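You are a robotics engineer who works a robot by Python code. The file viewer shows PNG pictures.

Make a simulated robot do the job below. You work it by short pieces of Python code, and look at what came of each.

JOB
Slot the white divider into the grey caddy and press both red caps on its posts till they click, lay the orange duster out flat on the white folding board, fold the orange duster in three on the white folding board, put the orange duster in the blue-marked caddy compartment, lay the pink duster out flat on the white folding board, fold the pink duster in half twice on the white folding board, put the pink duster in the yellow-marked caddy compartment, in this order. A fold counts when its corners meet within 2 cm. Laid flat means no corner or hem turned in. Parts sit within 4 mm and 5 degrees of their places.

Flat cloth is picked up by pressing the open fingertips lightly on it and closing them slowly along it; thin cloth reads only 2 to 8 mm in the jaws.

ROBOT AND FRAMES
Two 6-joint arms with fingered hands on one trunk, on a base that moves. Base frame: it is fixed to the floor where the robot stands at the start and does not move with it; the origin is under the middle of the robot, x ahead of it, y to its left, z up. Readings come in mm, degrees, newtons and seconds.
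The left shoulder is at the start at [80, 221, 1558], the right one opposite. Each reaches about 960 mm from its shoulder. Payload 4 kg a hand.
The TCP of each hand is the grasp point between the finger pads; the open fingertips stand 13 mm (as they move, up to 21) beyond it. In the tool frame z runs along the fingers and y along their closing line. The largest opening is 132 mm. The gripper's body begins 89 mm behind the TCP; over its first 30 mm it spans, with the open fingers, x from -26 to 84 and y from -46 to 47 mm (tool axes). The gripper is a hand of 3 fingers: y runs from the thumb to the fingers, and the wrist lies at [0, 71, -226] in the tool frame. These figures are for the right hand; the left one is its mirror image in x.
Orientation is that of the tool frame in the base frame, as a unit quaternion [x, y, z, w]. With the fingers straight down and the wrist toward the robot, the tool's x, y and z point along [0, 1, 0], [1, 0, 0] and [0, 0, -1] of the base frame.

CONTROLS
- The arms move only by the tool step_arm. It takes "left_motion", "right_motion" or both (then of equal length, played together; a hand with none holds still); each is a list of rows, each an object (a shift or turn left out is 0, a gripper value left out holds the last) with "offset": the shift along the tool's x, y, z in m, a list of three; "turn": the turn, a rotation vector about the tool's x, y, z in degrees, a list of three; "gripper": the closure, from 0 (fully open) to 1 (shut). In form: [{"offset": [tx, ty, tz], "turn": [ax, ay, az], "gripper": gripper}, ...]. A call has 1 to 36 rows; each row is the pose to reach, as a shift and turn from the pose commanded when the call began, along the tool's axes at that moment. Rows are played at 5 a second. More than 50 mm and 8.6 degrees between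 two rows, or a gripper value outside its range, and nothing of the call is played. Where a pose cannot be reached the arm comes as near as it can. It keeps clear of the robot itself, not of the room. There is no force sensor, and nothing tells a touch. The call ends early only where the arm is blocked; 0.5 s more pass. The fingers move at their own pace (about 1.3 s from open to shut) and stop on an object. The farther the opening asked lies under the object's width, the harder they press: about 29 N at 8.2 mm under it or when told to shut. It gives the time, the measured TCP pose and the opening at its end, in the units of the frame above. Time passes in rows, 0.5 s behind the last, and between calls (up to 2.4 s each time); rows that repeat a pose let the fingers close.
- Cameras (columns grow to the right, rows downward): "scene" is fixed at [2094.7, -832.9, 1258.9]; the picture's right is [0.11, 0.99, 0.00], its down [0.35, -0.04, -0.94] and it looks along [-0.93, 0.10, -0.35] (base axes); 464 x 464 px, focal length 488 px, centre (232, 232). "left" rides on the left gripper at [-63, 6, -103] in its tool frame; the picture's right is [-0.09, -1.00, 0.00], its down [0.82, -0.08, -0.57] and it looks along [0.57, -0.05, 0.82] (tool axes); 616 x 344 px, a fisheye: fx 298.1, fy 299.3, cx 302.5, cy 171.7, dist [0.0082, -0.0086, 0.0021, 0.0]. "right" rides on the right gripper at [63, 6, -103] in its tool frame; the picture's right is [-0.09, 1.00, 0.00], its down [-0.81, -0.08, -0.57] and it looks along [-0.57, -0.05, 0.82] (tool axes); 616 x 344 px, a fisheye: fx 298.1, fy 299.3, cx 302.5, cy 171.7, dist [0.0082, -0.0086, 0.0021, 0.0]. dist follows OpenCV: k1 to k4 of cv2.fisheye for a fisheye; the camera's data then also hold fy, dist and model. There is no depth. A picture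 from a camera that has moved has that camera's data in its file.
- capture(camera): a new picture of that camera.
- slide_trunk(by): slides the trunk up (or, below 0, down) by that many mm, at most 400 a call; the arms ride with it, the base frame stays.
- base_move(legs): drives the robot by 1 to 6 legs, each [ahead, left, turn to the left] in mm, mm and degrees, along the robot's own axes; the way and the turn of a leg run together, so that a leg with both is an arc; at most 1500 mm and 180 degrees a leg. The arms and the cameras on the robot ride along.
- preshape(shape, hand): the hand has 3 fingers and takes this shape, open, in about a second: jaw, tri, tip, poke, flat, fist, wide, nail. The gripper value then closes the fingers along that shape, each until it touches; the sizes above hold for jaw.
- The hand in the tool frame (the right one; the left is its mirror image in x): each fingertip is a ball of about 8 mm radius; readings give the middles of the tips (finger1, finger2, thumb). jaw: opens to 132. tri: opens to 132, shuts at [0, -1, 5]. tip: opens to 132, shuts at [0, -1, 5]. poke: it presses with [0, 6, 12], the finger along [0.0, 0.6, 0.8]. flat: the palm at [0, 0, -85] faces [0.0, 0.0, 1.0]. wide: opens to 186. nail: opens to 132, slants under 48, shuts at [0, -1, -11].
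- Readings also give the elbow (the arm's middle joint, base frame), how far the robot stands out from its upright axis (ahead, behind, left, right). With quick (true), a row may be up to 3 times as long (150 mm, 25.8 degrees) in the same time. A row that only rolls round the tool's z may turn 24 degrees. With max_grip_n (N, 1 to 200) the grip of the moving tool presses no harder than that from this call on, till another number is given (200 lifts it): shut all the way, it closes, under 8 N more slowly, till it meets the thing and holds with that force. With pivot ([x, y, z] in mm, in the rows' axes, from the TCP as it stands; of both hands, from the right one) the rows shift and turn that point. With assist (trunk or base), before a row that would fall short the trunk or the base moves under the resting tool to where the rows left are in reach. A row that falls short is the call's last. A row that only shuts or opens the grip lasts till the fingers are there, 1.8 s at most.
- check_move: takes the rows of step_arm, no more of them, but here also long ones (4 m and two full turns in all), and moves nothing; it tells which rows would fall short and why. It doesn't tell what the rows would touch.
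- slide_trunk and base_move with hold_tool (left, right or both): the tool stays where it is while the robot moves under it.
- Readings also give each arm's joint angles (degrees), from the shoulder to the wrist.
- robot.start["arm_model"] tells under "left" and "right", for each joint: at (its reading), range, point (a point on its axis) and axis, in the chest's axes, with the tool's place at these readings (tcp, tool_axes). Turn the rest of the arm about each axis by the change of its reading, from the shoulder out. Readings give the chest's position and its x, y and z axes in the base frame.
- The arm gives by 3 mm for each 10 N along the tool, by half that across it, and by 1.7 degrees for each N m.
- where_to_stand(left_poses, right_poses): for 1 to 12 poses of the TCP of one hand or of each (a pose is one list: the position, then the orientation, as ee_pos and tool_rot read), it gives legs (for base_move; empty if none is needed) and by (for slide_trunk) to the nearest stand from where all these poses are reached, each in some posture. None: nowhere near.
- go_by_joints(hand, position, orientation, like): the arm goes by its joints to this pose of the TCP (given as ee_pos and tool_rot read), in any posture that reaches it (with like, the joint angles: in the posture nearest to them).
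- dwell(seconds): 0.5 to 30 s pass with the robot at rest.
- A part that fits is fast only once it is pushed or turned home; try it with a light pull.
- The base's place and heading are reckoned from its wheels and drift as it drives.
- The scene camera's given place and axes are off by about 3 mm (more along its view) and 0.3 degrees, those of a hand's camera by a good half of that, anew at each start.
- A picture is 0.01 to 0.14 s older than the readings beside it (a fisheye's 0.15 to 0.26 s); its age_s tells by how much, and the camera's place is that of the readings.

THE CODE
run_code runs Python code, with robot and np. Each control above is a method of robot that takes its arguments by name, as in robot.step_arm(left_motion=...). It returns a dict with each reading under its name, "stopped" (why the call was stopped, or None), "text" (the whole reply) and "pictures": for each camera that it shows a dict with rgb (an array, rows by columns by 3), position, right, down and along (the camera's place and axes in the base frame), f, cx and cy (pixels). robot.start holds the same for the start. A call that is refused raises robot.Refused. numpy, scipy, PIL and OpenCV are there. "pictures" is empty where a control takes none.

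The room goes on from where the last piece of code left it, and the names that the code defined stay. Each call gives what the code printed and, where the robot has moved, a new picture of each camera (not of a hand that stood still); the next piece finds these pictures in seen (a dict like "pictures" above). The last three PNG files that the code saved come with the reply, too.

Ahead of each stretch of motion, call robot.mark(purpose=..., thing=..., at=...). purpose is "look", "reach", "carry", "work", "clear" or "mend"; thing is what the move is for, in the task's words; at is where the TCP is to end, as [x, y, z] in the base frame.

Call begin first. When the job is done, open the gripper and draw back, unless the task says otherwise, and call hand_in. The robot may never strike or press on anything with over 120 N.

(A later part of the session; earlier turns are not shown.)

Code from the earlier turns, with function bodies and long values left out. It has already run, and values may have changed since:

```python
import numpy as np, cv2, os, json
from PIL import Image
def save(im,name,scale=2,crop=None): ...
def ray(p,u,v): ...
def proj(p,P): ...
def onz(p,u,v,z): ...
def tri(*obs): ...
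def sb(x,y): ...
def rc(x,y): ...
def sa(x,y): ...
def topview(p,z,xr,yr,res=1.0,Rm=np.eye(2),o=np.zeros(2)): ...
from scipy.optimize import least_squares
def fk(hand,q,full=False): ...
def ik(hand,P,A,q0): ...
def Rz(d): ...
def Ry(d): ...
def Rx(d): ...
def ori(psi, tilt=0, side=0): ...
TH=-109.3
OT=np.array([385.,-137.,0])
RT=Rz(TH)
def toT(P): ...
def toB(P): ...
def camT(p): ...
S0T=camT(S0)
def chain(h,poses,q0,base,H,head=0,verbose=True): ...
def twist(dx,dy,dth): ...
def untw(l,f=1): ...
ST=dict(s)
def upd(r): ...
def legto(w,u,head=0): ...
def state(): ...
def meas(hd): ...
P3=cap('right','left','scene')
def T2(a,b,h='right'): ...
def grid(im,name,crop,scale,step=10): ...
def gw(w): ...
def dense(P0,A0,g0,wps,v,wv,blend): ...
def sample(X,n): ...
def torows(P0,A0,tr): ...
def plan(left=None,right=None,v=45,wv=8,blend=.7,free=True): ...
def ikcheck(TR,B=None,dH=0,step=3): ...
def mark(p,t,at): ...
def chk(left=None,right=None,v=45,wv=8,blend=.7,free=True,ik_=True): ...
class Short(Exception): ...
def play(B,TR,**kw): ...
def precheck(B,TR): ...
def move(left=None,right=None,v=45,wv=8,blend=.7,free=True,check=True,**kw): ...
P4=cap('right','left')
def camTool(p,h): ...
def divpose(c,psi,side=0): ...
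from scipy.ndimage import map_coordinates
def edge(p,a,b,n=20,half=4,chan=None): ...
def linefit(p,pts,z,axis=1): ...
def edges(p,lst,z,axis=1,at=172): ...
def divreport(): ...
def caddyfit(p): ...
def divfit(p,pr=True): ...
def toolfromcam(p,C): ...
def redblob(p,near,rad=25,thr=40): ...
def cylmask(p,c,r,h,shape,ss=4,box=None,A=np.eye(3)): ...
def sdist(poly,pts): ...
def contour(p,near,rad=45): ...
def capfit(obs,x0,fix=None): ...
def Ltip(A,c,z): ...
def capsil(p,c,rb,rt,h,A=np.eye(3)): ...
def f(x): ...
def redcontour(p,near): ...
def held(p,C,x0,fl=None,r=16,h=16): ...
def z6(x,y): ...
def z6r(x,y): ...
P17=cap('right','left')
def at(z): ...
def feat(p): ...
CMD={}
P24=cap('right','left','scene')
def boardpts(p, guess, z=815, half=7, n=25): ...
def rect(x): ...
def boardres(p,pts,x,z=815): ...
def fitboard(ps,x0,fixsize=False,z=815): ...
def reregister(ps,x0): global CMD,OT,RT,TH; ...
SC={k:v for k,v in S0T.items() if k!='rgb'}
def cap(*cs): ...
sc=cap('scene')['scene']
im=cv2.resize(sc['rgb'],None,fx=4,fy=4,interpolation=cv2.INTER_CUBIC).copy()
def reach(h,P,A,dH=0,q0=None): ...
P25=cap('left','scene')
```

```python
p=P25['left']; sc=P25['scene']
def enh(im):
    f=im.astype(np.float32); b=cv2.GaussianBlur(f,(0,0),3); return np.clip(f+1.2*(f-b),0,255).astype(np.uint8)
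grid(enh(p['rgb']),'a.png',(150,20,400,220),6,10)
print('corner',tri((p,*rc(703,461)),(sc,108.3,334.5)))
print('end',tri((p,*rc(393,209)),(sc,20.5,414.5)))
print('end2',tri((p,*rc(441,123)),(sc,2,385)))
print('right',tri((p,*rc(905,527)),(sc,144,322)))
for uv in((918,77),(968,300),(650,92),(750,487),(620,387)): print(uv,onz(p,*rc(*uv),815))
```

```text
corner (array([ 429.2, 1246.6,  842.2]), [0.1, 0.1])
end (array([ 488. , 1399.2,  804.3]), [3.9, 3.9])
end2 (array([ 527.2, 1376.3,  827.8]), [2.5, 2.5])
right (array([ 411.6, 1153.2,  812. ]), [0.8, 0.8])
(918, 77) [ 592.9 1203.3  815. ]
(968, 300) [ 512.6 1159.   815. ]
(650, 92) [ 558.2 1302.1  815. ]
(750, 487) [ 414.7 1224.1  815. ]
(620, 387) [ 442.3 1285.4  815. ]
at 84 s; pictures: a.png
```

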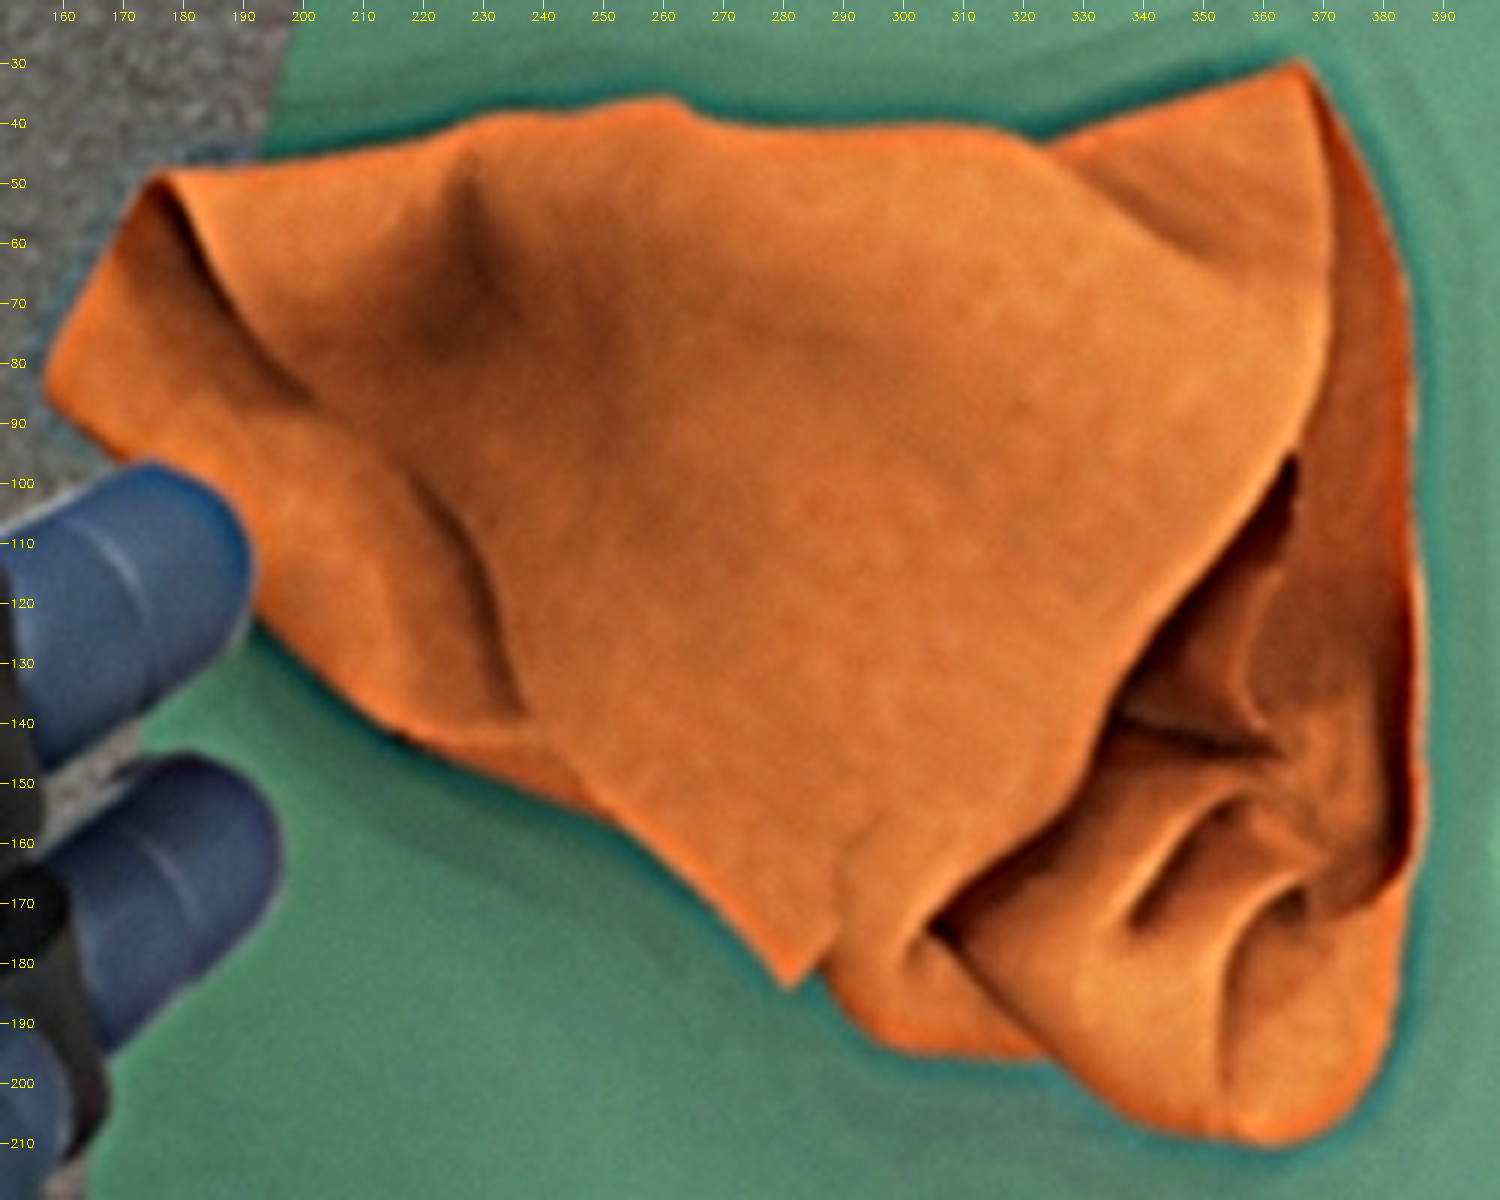

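```python
def oncurve(p,uv,q,poly,zr=(795,900)):
    o,d=ray(p,*uv); zs=np.arange(zr[0],zr[1],.5); X=o+d*((zs-o[2])/d[2])[:,None]; U=proj(q,X)
    poly=np.array(poly,float); pts=np.concatenate([np.linspace(poly[i],poly[i+1],30) for i in range(len(poly)-1)])
    D=np.linalg.norm(U[:,None]-pts[None],axis=2).min(1); i=D.argmin(); return X[i].round(1),round(D[i],1)
hem=[(108.3,334.5),(103,339),(97,343.3),(88,347),(80,351),(75,357),(65,368),(52,377),(40,382),(30,382),(15,377.5),(2,382)]
for uv in((275,177),(268,169),(258,160),(246,150),(237,138),(231,118),(218,100),(200,85),(186,66)): print(uv,oncurve(p,uv,sc,hem))
hem2=[(108.3,334.5),(103,330),(97,330),(92,325)]
for uv in((286,178),(289,173),(289,165),(294,158)): print(uv,oncurve(p,uv,sc,hem2))
roll=[(97,319),(108,325.5),(120,324.5),(126.5,326)]
for uv in((300,172),(305,168),(315,160)): print('roll',uv,oncurve(p,uv,sc,roll))
```

```text
(275, 177) (array([ 433.6, 1253.5,  839. ]), np.float64(0.1))
(268, 169) (array([ 438.8, 1261.7,  836.5]), np.float64(0.1))
(258, 160) (array([ 444.8, 1272.7,  836.5]), np.float64(0.1))
(246, 150) (array([ 451.3, 1285.7,  837. ]), np.float64(0.0))
(237, 138) (array([ 459. , 1297.3,  830.5]), np.float64(0.1))
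(231, 118) (array([ 473.9, 1310.1,  814. ]), np.float64(0.3))
(218, 100) (array([ 487.9, 1328.4,  809. ]), np.float64(0.1))
(200, 85) (array([ 499.1, 1348.3,  816.5]), np.float64(0.1))
(186, 66) (array([ 514.7, 1361.8,  831.5]), np.float64(0.2))
(286, 178) (array([ 437.1, 1243.7,  845.5]), np.float64(0.0))
(289, 173) (array([ 442.5, 1242.2,  846. ]), np.float64(0.1))
(289, 165) (array([ 449.8, 1244.1,  846.5]), np.float64(0.1))
(294, 158) (array([ 458.3, 1241.7,  852. ]), np.float64(0.1))
roll (300, 172) (array([ 448.5, 1233.8,  856.5]), np.float64(0.1))
roll (305, 168) (array([ 453. , 1230.4,  856. ]), np.float64(0.1))
roll (315, 160) (array([ 461.1, 1223.3,  851.5]), np.float64(0.8))
at 84 s; pictures: none, as the robot has not moved
```

```python
G=np.array([445,1255.5,841.]); AG=ori(20,42)
Pg=G-3*AG[:,2]
r=move(left=[dict(p=Pg-90*AG[:,2]+[0,0,20],A=ori(35,38),g=gw(42)),dict(p=Pg-35*AG[:,2],A=AG,v=20)])
P26=cap('left','scene')
def draw(p,pts,name,crop=None,scale=3,cols=None):
    im=cv2.resize(p['rgb'],None,fx=scale,fy=scale,interpolation=cv2.INTER_CUBIC).copy()
    for i,X in enumerate(pts):
        u,v=proj(p,np.array(X,float)); cv2.circle(im,(int((u+.5)*scale),int((v+.5)*scale)),4,cols[i] if cols else (0,255,255),-1)
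    if crop: im=im[int(crop[1]*scale):int(crop[3]*scale),int(crop[0]*scale):int(crop[2]*scale)]
    Image.fromarray(im).save(name)
draw(P26['left'],[G,[429.2,1246.6,842.2]],'a.png',(120,0,500,260),4)
draw(P26['scene'],[G,[429.2,1246.6,842.2]],'b.png',(0,230,220,430),6)
```

```text
left at [ 420.1 1244.   869.5] err [-1.  -2.8  0.3] rot [-0.3 -0.1  0. ] w 42.1 H 1558.1 t 87.4
at 87 s; pictures: scene, left, a.png, b.png
```

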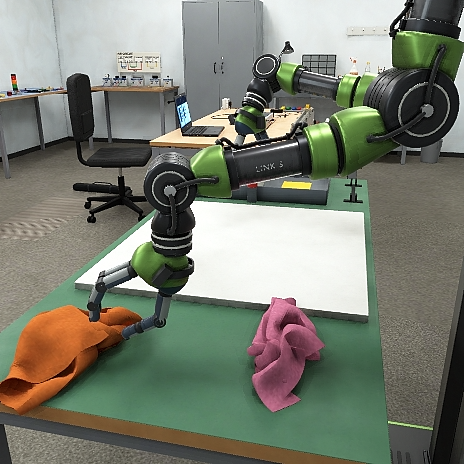

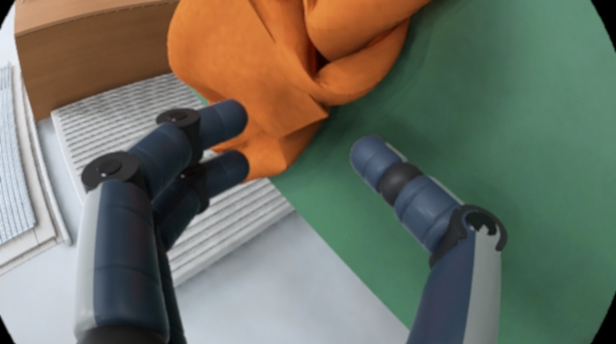

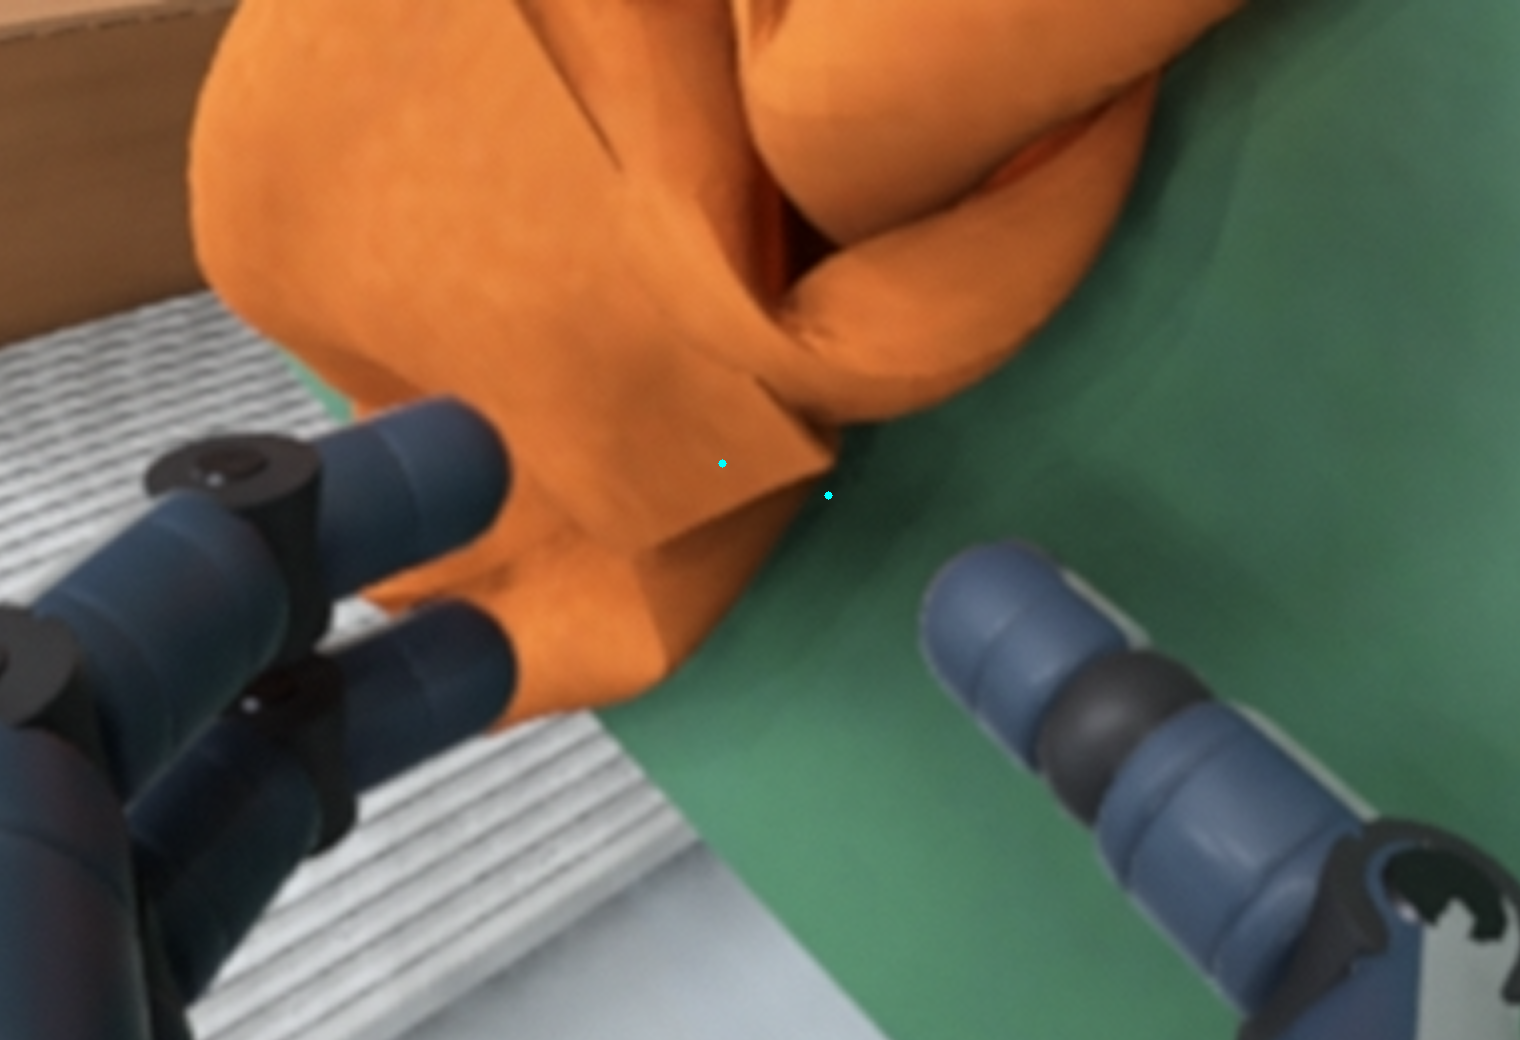

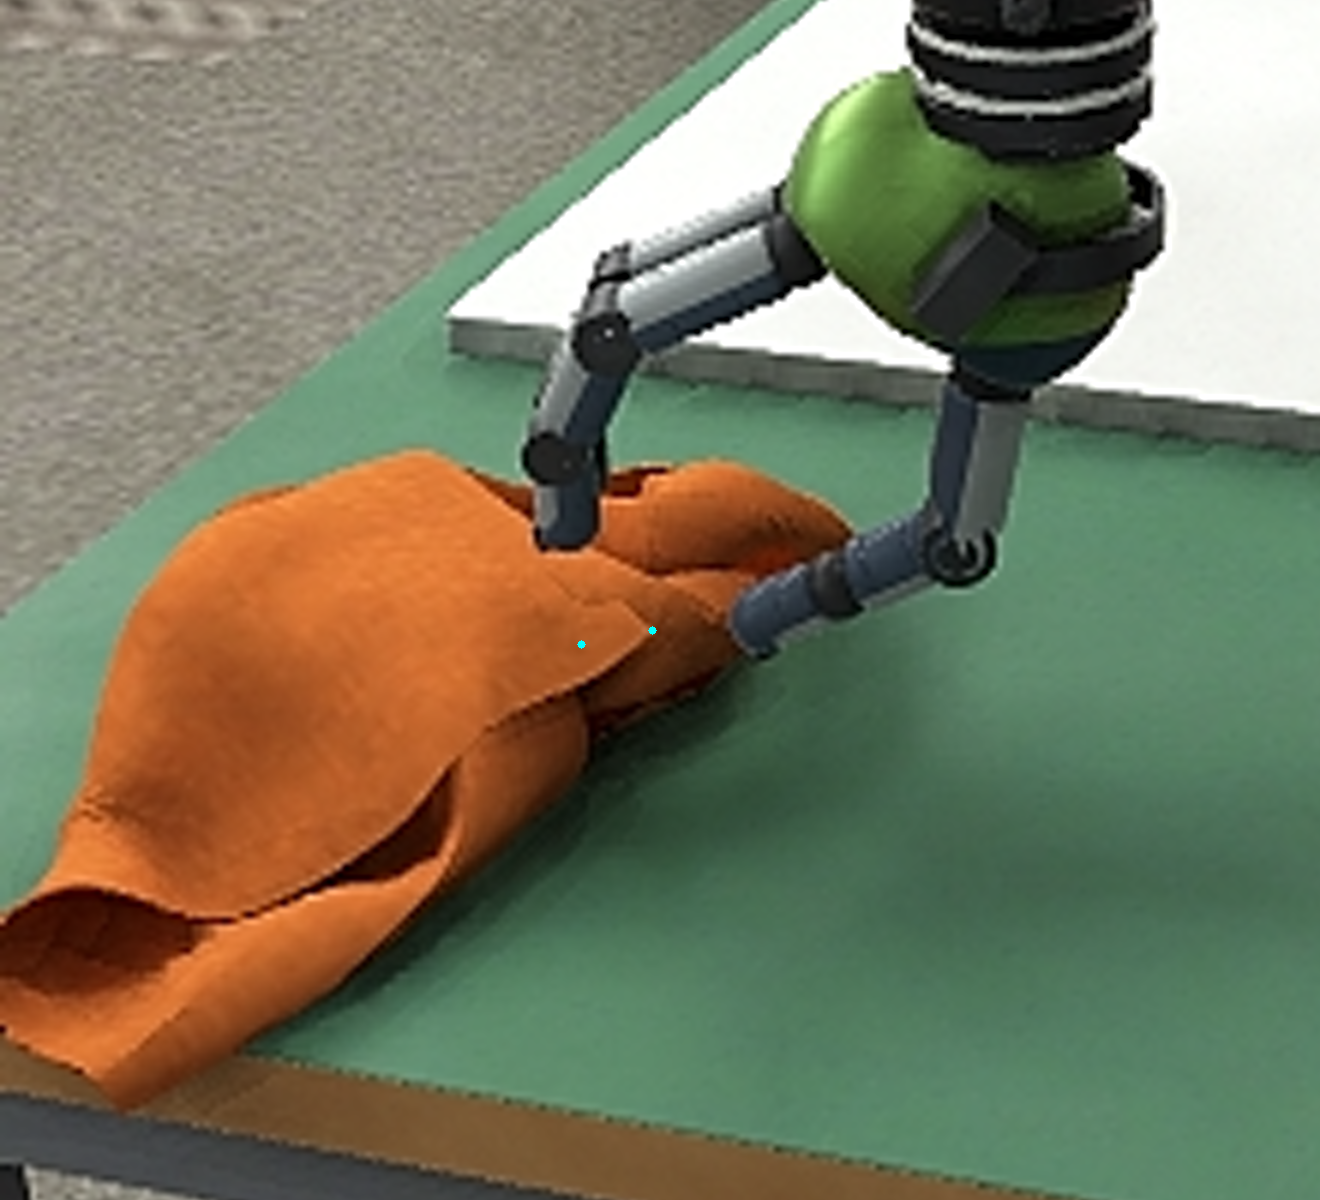

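```python
X,res=tri((P26['left'],328.3,116.5),(P25['left'],280.7,184.2)); print(X,res)
print(tri((P26['left'],328.3,116.5),(sc,108.3,334.5)))
G=np.array([446,1255,840.]); Pg=G-3*AG[:,2]
r=move(left=[dict(p=Pg,v=12)],free=False,blend=.4)
P27=cap('left')
r=move(left=[dict(g=gw(10),gv=.06),dict(g=1,gv=.04),dict(n=2)],blend=0,free=False)
P28=cap('left'); print(ST['left_fingertips'])
mark('carry','orange duster',[350,850,1280])
r=move(left=[dict(p=Pg+[0,0,50],v=15)],free=False,blend=.4)
P29=cap('left','scene'); print(ST['left_fingertips'])
save(P27['left']['rgb'],'a.png',3,(120,0,500,260));save(P28['left']['rgb'],'b.png',3,(120,0,500,260));save(P29['scene']['rgb'],'c.png',5,(0,230,220,430))
```

```text
[ 429.9 1245.6  840.5] [1.7, 1.7]
(array([ 430.7, 1244. ,  840.6]), [0.1, 0.1])
  left at [ 443.  1252.9  842.3] err [-1.1 -1.4  0.1] rot [-0.3 -0.2  0. ] w 42.1 H 1558.1 t 88.8
  left at [ 442.8 1253.   842.4] err [-1.3 -1.4  0.2] rot [-0.3 -0.2  0. ] w 11.0 H 1558.1 t 91.0
[[-12.5, 6.4, 1.8], [11.7, 7.9, 2.4], [-0.3, -3.0, -2.6]]
  left at [ 442.  1251.9  892.6] err [-2.1 -2.4  0.4] rot [-0.3 -0.1  0.2] w 9.4 H 1558.1 t 92.5
[[-12.5, 6.4, 1.8], [12.4, 6.8, 2.4], [-0.3, -3.0, -2.6]]
at 93 s; pictures: scene, left, a.png, b.png, c.png
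```

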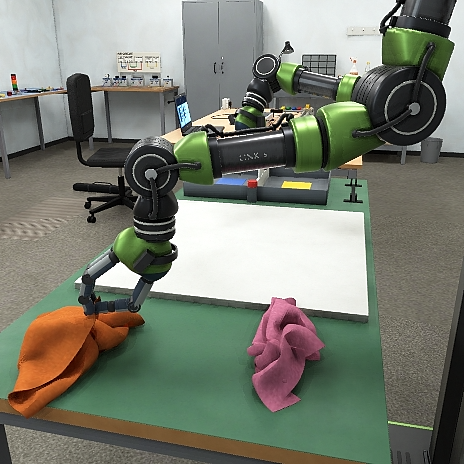

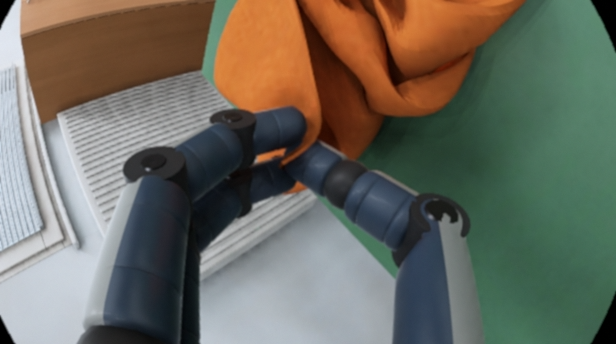

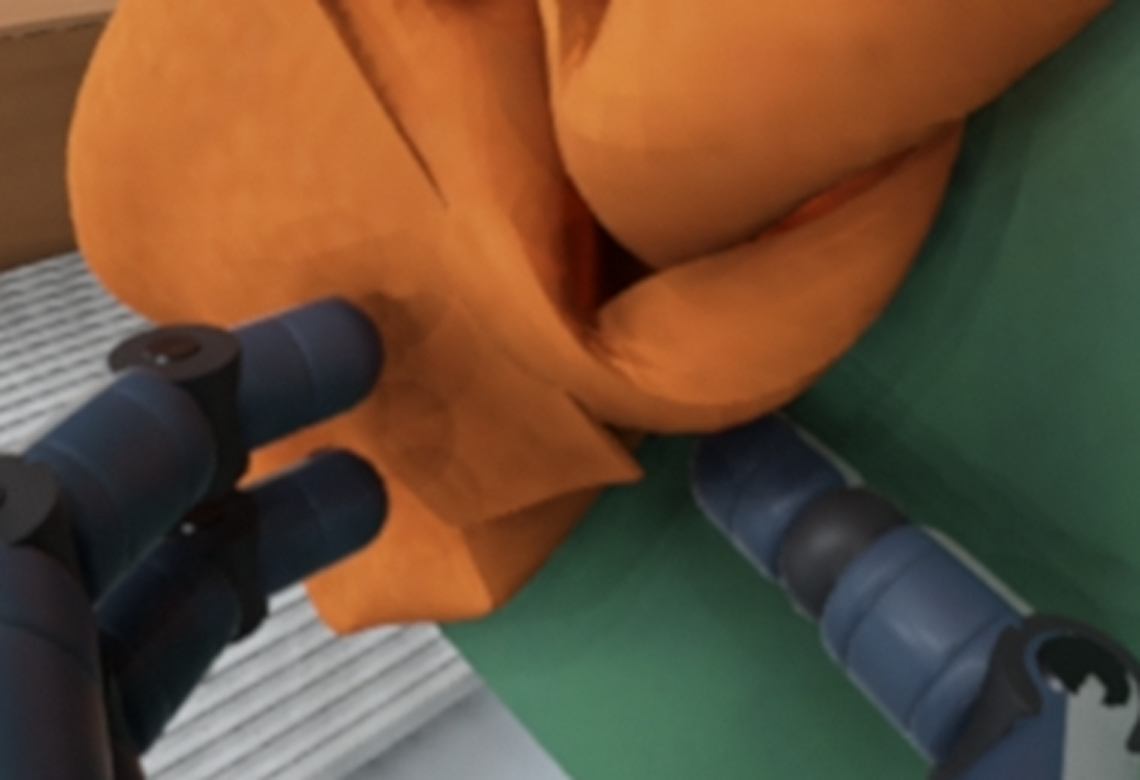

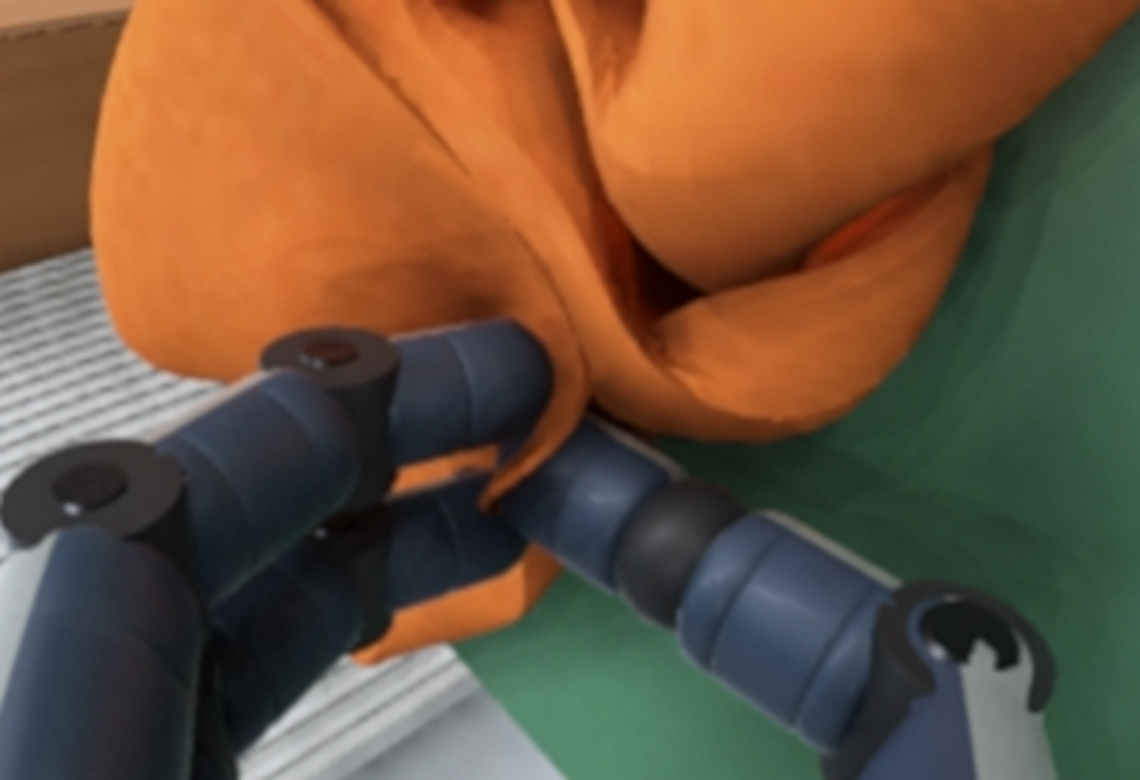

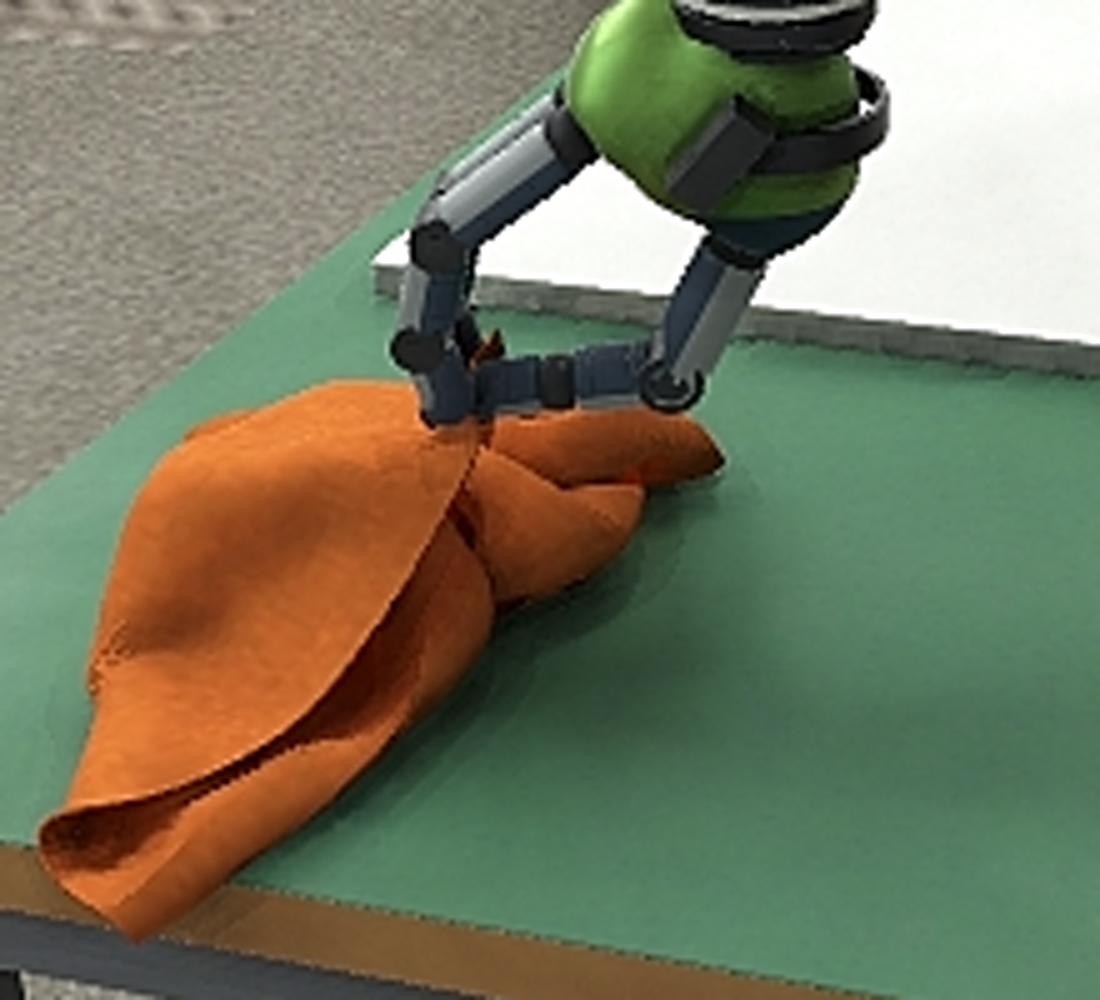

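```python
L=[dict(p=[450,1240,1080],A=ori(10,55),v=30),dict(p=[430,1120,1270],A=ori(0,70),v=35),dict(p=[400,900,1290],A=ori(-10,72),v=28)]
B,TR=plan(L,None,free=False); ikcheck(TR,step=4)
r=move(left=L,free=False,blend=1.2)
P30=cap('left','scene','right'); print(ST['left_fingertips'])
grid(P30['scene']['rgb'],'a.png',(100,20,300,290),5,20)
```

```text
left 23 rows; end q [ -33.    2.    0.  139.  -13. -111.   15.] short: []
  left at [ 398.8  896.8 1290.7] err [-1.2 -3.2  0.7] rot [ 0.1 -0.   0.3] w 7.7 H 1558.9 t 99.4
[[-12.4, 5.2, 3.0], [12.2, 7.2, 2.9], [-0.3, -2.9, -1.0]]
at 100 s; pictures: scene, left, a.png
```

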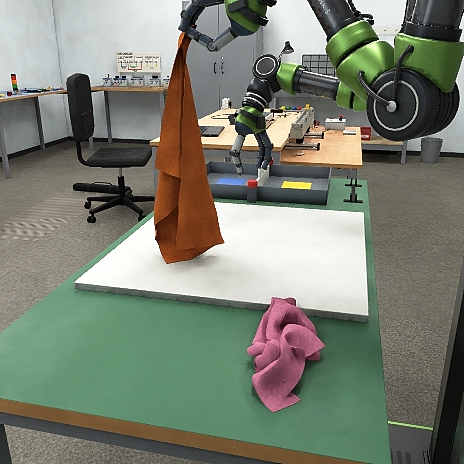

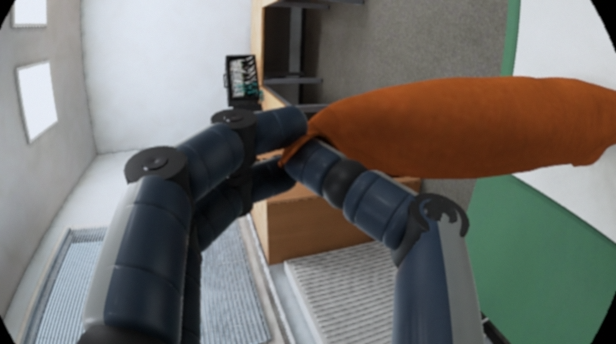

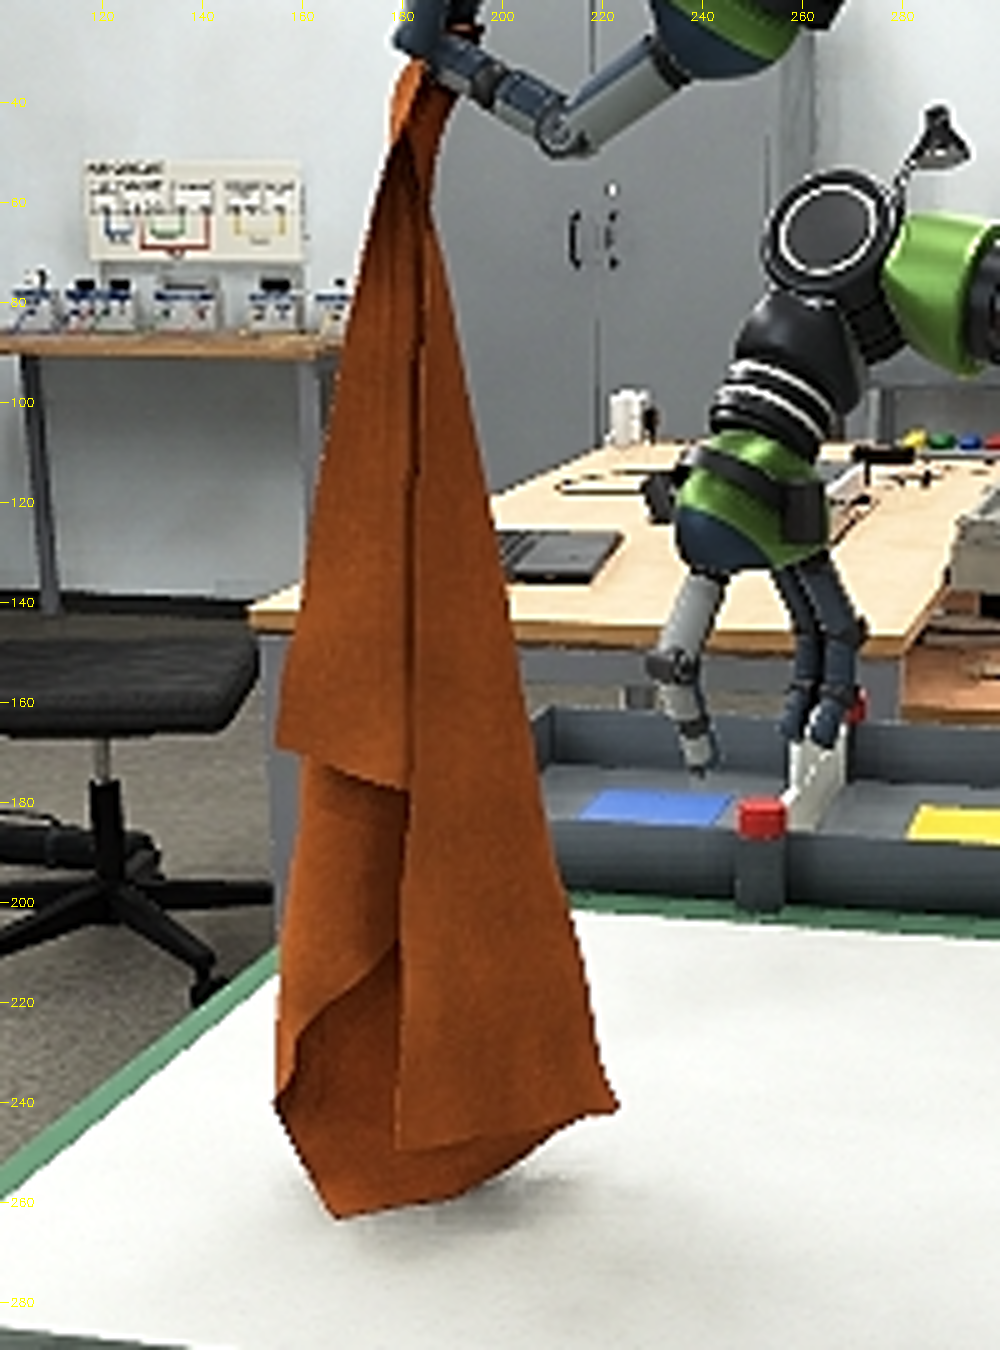

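```python
save(P30['right']['rgb'],'a.png',2.5)
sc=P30['scene']
def onu(p,uu,vv,u0):
    o,d=ray(p,uu,vv); return o+d*(u0-o[1])/d[1]
for n,uv in(('B',(181,178)),('Bfold',(155,169)),('D',(179,250)),('Dfold',(223,241)),('C?',(167,263)),('left',(154.5,240))):
    print(n,[onu(sc,*uv,u0) for u0 in(880,910,940)])
print(onz(sc,167,263,815))
g=(np.clip(sc['rgb'].astype(float)/160,0,1)**.8*255).astype(np.uint8)
grid(g,'b.png',(140,150,240,275),10,10)
```

```text
B [array([ 428.7,  880. , 1002.7]), array([ 418.1,  910. , 1010.7]), array([ 407.6,  940. , 1018.7])]
Bfold [array([ 486.7,  880. , 1019.1]), array([ 474.4,  910. , 1026.6]), array([ 462. ,  940. , 1034.1])]
D [array([439.9, 880. , 835.5]), array([429. , 910. , 848.7]), array([418.1, 940. , 861.9])]
Dfold [array([337.3, 880. , 866.7]), array([329.6, 910. , 878.9]), array([321.9, 940. , 891.1])]
C? [array([470.3, 880. , 800.3]), array([458.4, 910. , 814.6]), array([446.6, 940. , 828.9])]
left [array([497.6, 880. , 854.6]), array([484.9, 910. , 867.2]), array([472.2, 940. , 879.8])]
[458.1 910.8 815. ]
at 100 s; pictures: a.png, b.png
```

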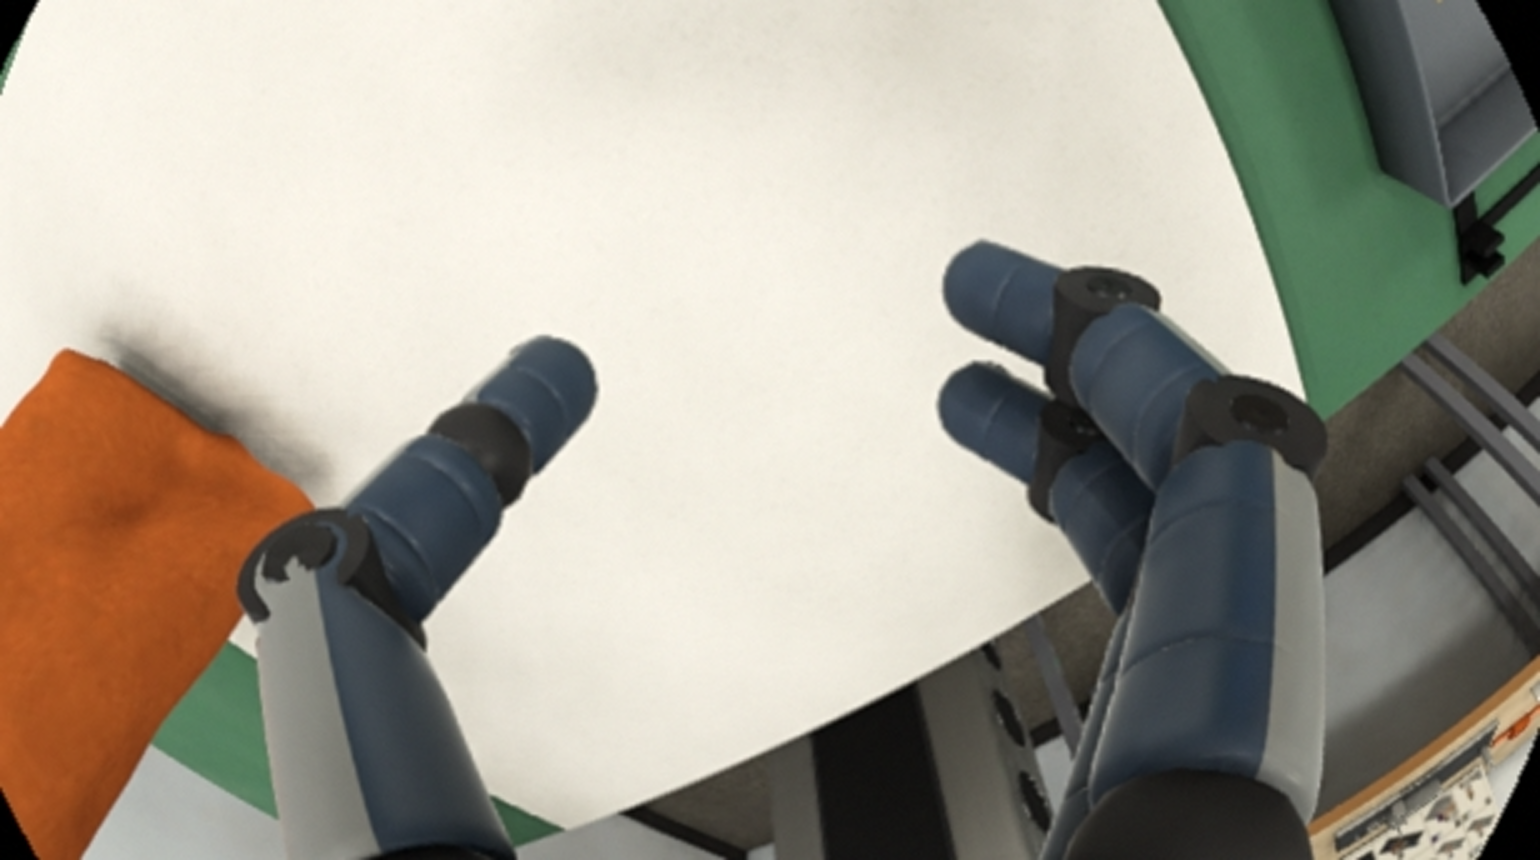

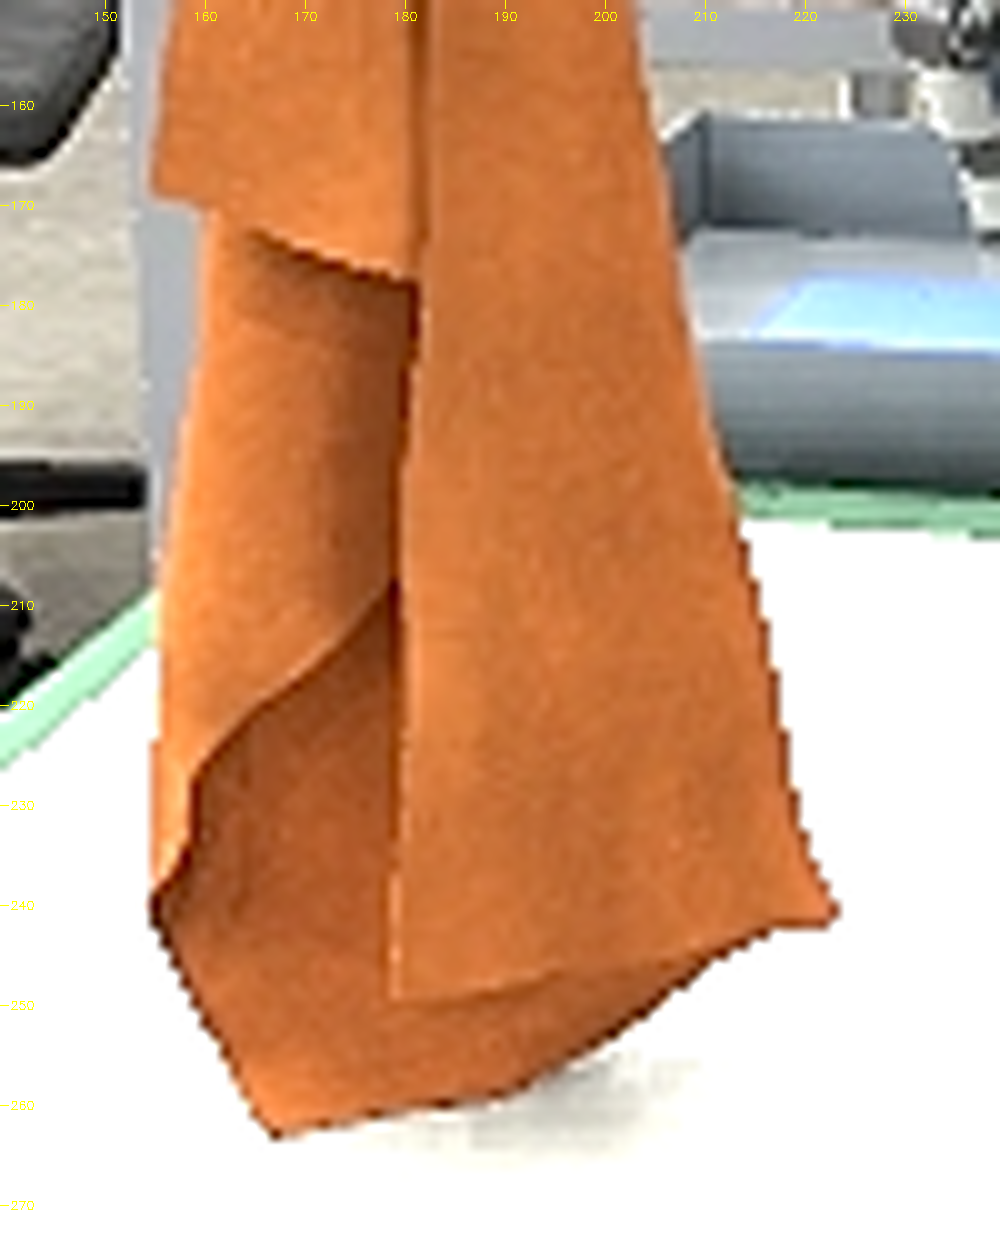

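```python
L=[dict(p=[330,900,1345],A=ori(-60,88),wv=5,v=15)]
def preB(Bp,az,side=-55,back=0,inn=15):
    # az: direction in which the corner points; right hand, thumb on the far side
    A=ori(az-90,0,side); d=np.array([np.cos(np.radians(az)),np.sin(np.radians(az)),0])
    return dict(p=np.array(Bp,float)-d*inn+[0,0,14]-A[:,2]*(3+back),A=A)
Bx=[390,850,1080]
print(ori(-135,0,-55))
Rr=[preB(Bx,-45,-55,110)|dict(g=gw(45))]
print(Rr)
for side in(-40,-55,-70):
    w_=preB(Bx,-45,side); print(side,reach('right',w_['p'],w_['A']))
chk(L,Rr,free=['right'])
```

```text
[[ 0.4 -0.7 -0.6]
 [-0.4 -0.7  0.6]
 [-0.8  0.  -0.6]]
[{'p': array([ 444.8,  795.2, 1158.8]), 'A': array([[ 0.4, -0.7, -0.6],
       [-0.4, -0.7,  0.6],
       [-0.8,  0. , -0.6]]), 'g': 0.6590909090909092}]
-40 ([-7.0, 15.0, 0.0, 91.0, 52.0, -89.0, 164.0], 0.0)
-55 ([-3.0, 19.0, 0.0, 79.0, 64.0, -90.0, 164.0], 0.0)
-70 ([-1.0, 22.0, 0.0, 65.0, 75.0, -91.0, 163.0], 0.0)
left 13 rows; end q [  -0.   -4.    0.  145.   42. -107.  -35.] short: [(7, 2, [-11.0, -6.0, 0.0, 147.0, 22.0, -103.0, -18.0])]
right 13 rows; end q [  4.  30.   0.  72.  65. -98. 165.] short: []
CHECK left hand would fall short: row 6, 7, 8, 9, 10, 11, 12, 13 (row 6: joint 3 at its end (1 is at the shoulder); short by 9.0 mm and 5.0 degrees; another posture of the arm reaches the last pose; with assist the robot looks for a place from which the rows are in reach)
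at 103 s; pictures: scene
```

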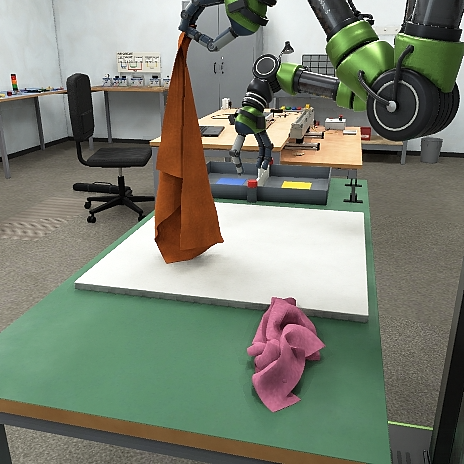

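```python
for w_,psi,t in((380,-80,90),(380,-80,100),(400,-85,95),(360,-80,95)):
    print(w_,psi,t,reach('left',[w_,880,1340],ori(psi,t)))
Bx=[420,810,1075]
for az in(-50,-65,-80,-95):
    w_=preB(Bx,az,-55); print(az,reach('right',w_['p'],w_['A']))
L=[dict(p=[385,890,1340],A=ori(-80,92),wv=5,v=15)]
Rr=[preB(Bx,-65,-55,120)|dict(g=gw(50))]
chk(L,Rr,free=['right'])
```

```text
380 -80 90 ([1.0, 11.0, 0.0, 123.0, 55.0, -112.0, -49.0], 0.0)
380 -80 100 ([3.0, 7.0, 0.0, 120.0, 62.0, -103.0, -54.0], 0.0)
400 -85 95 ([2.0, 14.0, 0.0, 115.0, 60.0, -109.0, -55.0], 0.0)
360 -80 95 ([2.0, 6.0, 0.0, 125.0, 58.0, -108.0, -51.0], 0.0)
-50 ([2.0, 21.0, 0.0, 75.0, 64.0, -89.0, 163.0], 0.0)
-65 ([4.0, 13.0, 0.0, 86.0, 61.0, -79.0, 172.0], 0.0)
-80 ([5.0, 6.0, 0.0, 92.0, 63.0, -66.0, 172.0], 24.4)
-95 ([5.0, -2.0, 0.0, 97.0, 66.0, -51.0, 172.0], 45.1)
left 17 rows; end q [   3.   11.    0.  122.   57. -111.  -51.] short: []
right 17 rows; end q [ 13.  23.   0.  82.  64. -90. 172.] short: [(15, 4, [13.0, 23.0, 0.0, 83.0, 63.0, -91.0, 172.0]), (16, 6, [13.0, 23.0, 0.0, 82.0, 64.0, -90.0, 172.0])]
CHECK right hand would fall short: row 16, 17 (row 16: joint 6 at its end (1 is at the shoulder); short by 7.0 mm and 2.0 degrees; another posture of the arm reaches the last pose; with assist the robot looks for a place from which the rows are in reach)
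at 103 s; pictures: scene
```

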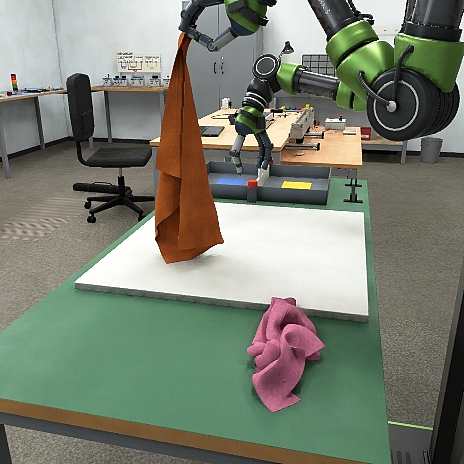

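```python
L=[dict(p=[395,900,1340],A=ori(-58,90),wv=4,v=15)]
Bx=[450,850,1075]
Rr=[preB(Bx,-40,-55,130)|dict(g=gw(50))]
print(Rr[0]['p'])
mark('reach','orange duster',Bx)
r=move(L,Rr,free=['right'])
robot.dwell(seconds=0.5)
P31=cap('right','scene','left')
grid(P31['scene']['rgb'],'a.png',(100,0,300,290),5,20); save(P31['right']['rgb'],'b.png',2.5)
```

```text
[ 522.   789.6 1165.3]
  left at [ 393.2  898.9 1340.2] err [-1.8 -1.1  0.2] rot [ 0.   0.1 -0.2] w 7.3 H 1558.1 t 106.6
  right at [ 523.6  789.2 1165.4] err [ 1.7 -0.4  0.1] rot [-0.1  0.  -0.2] w 50.5 H 1558.1 t 106.6
at 108 s; pictures: scene, right, left, a.png, b.png
```

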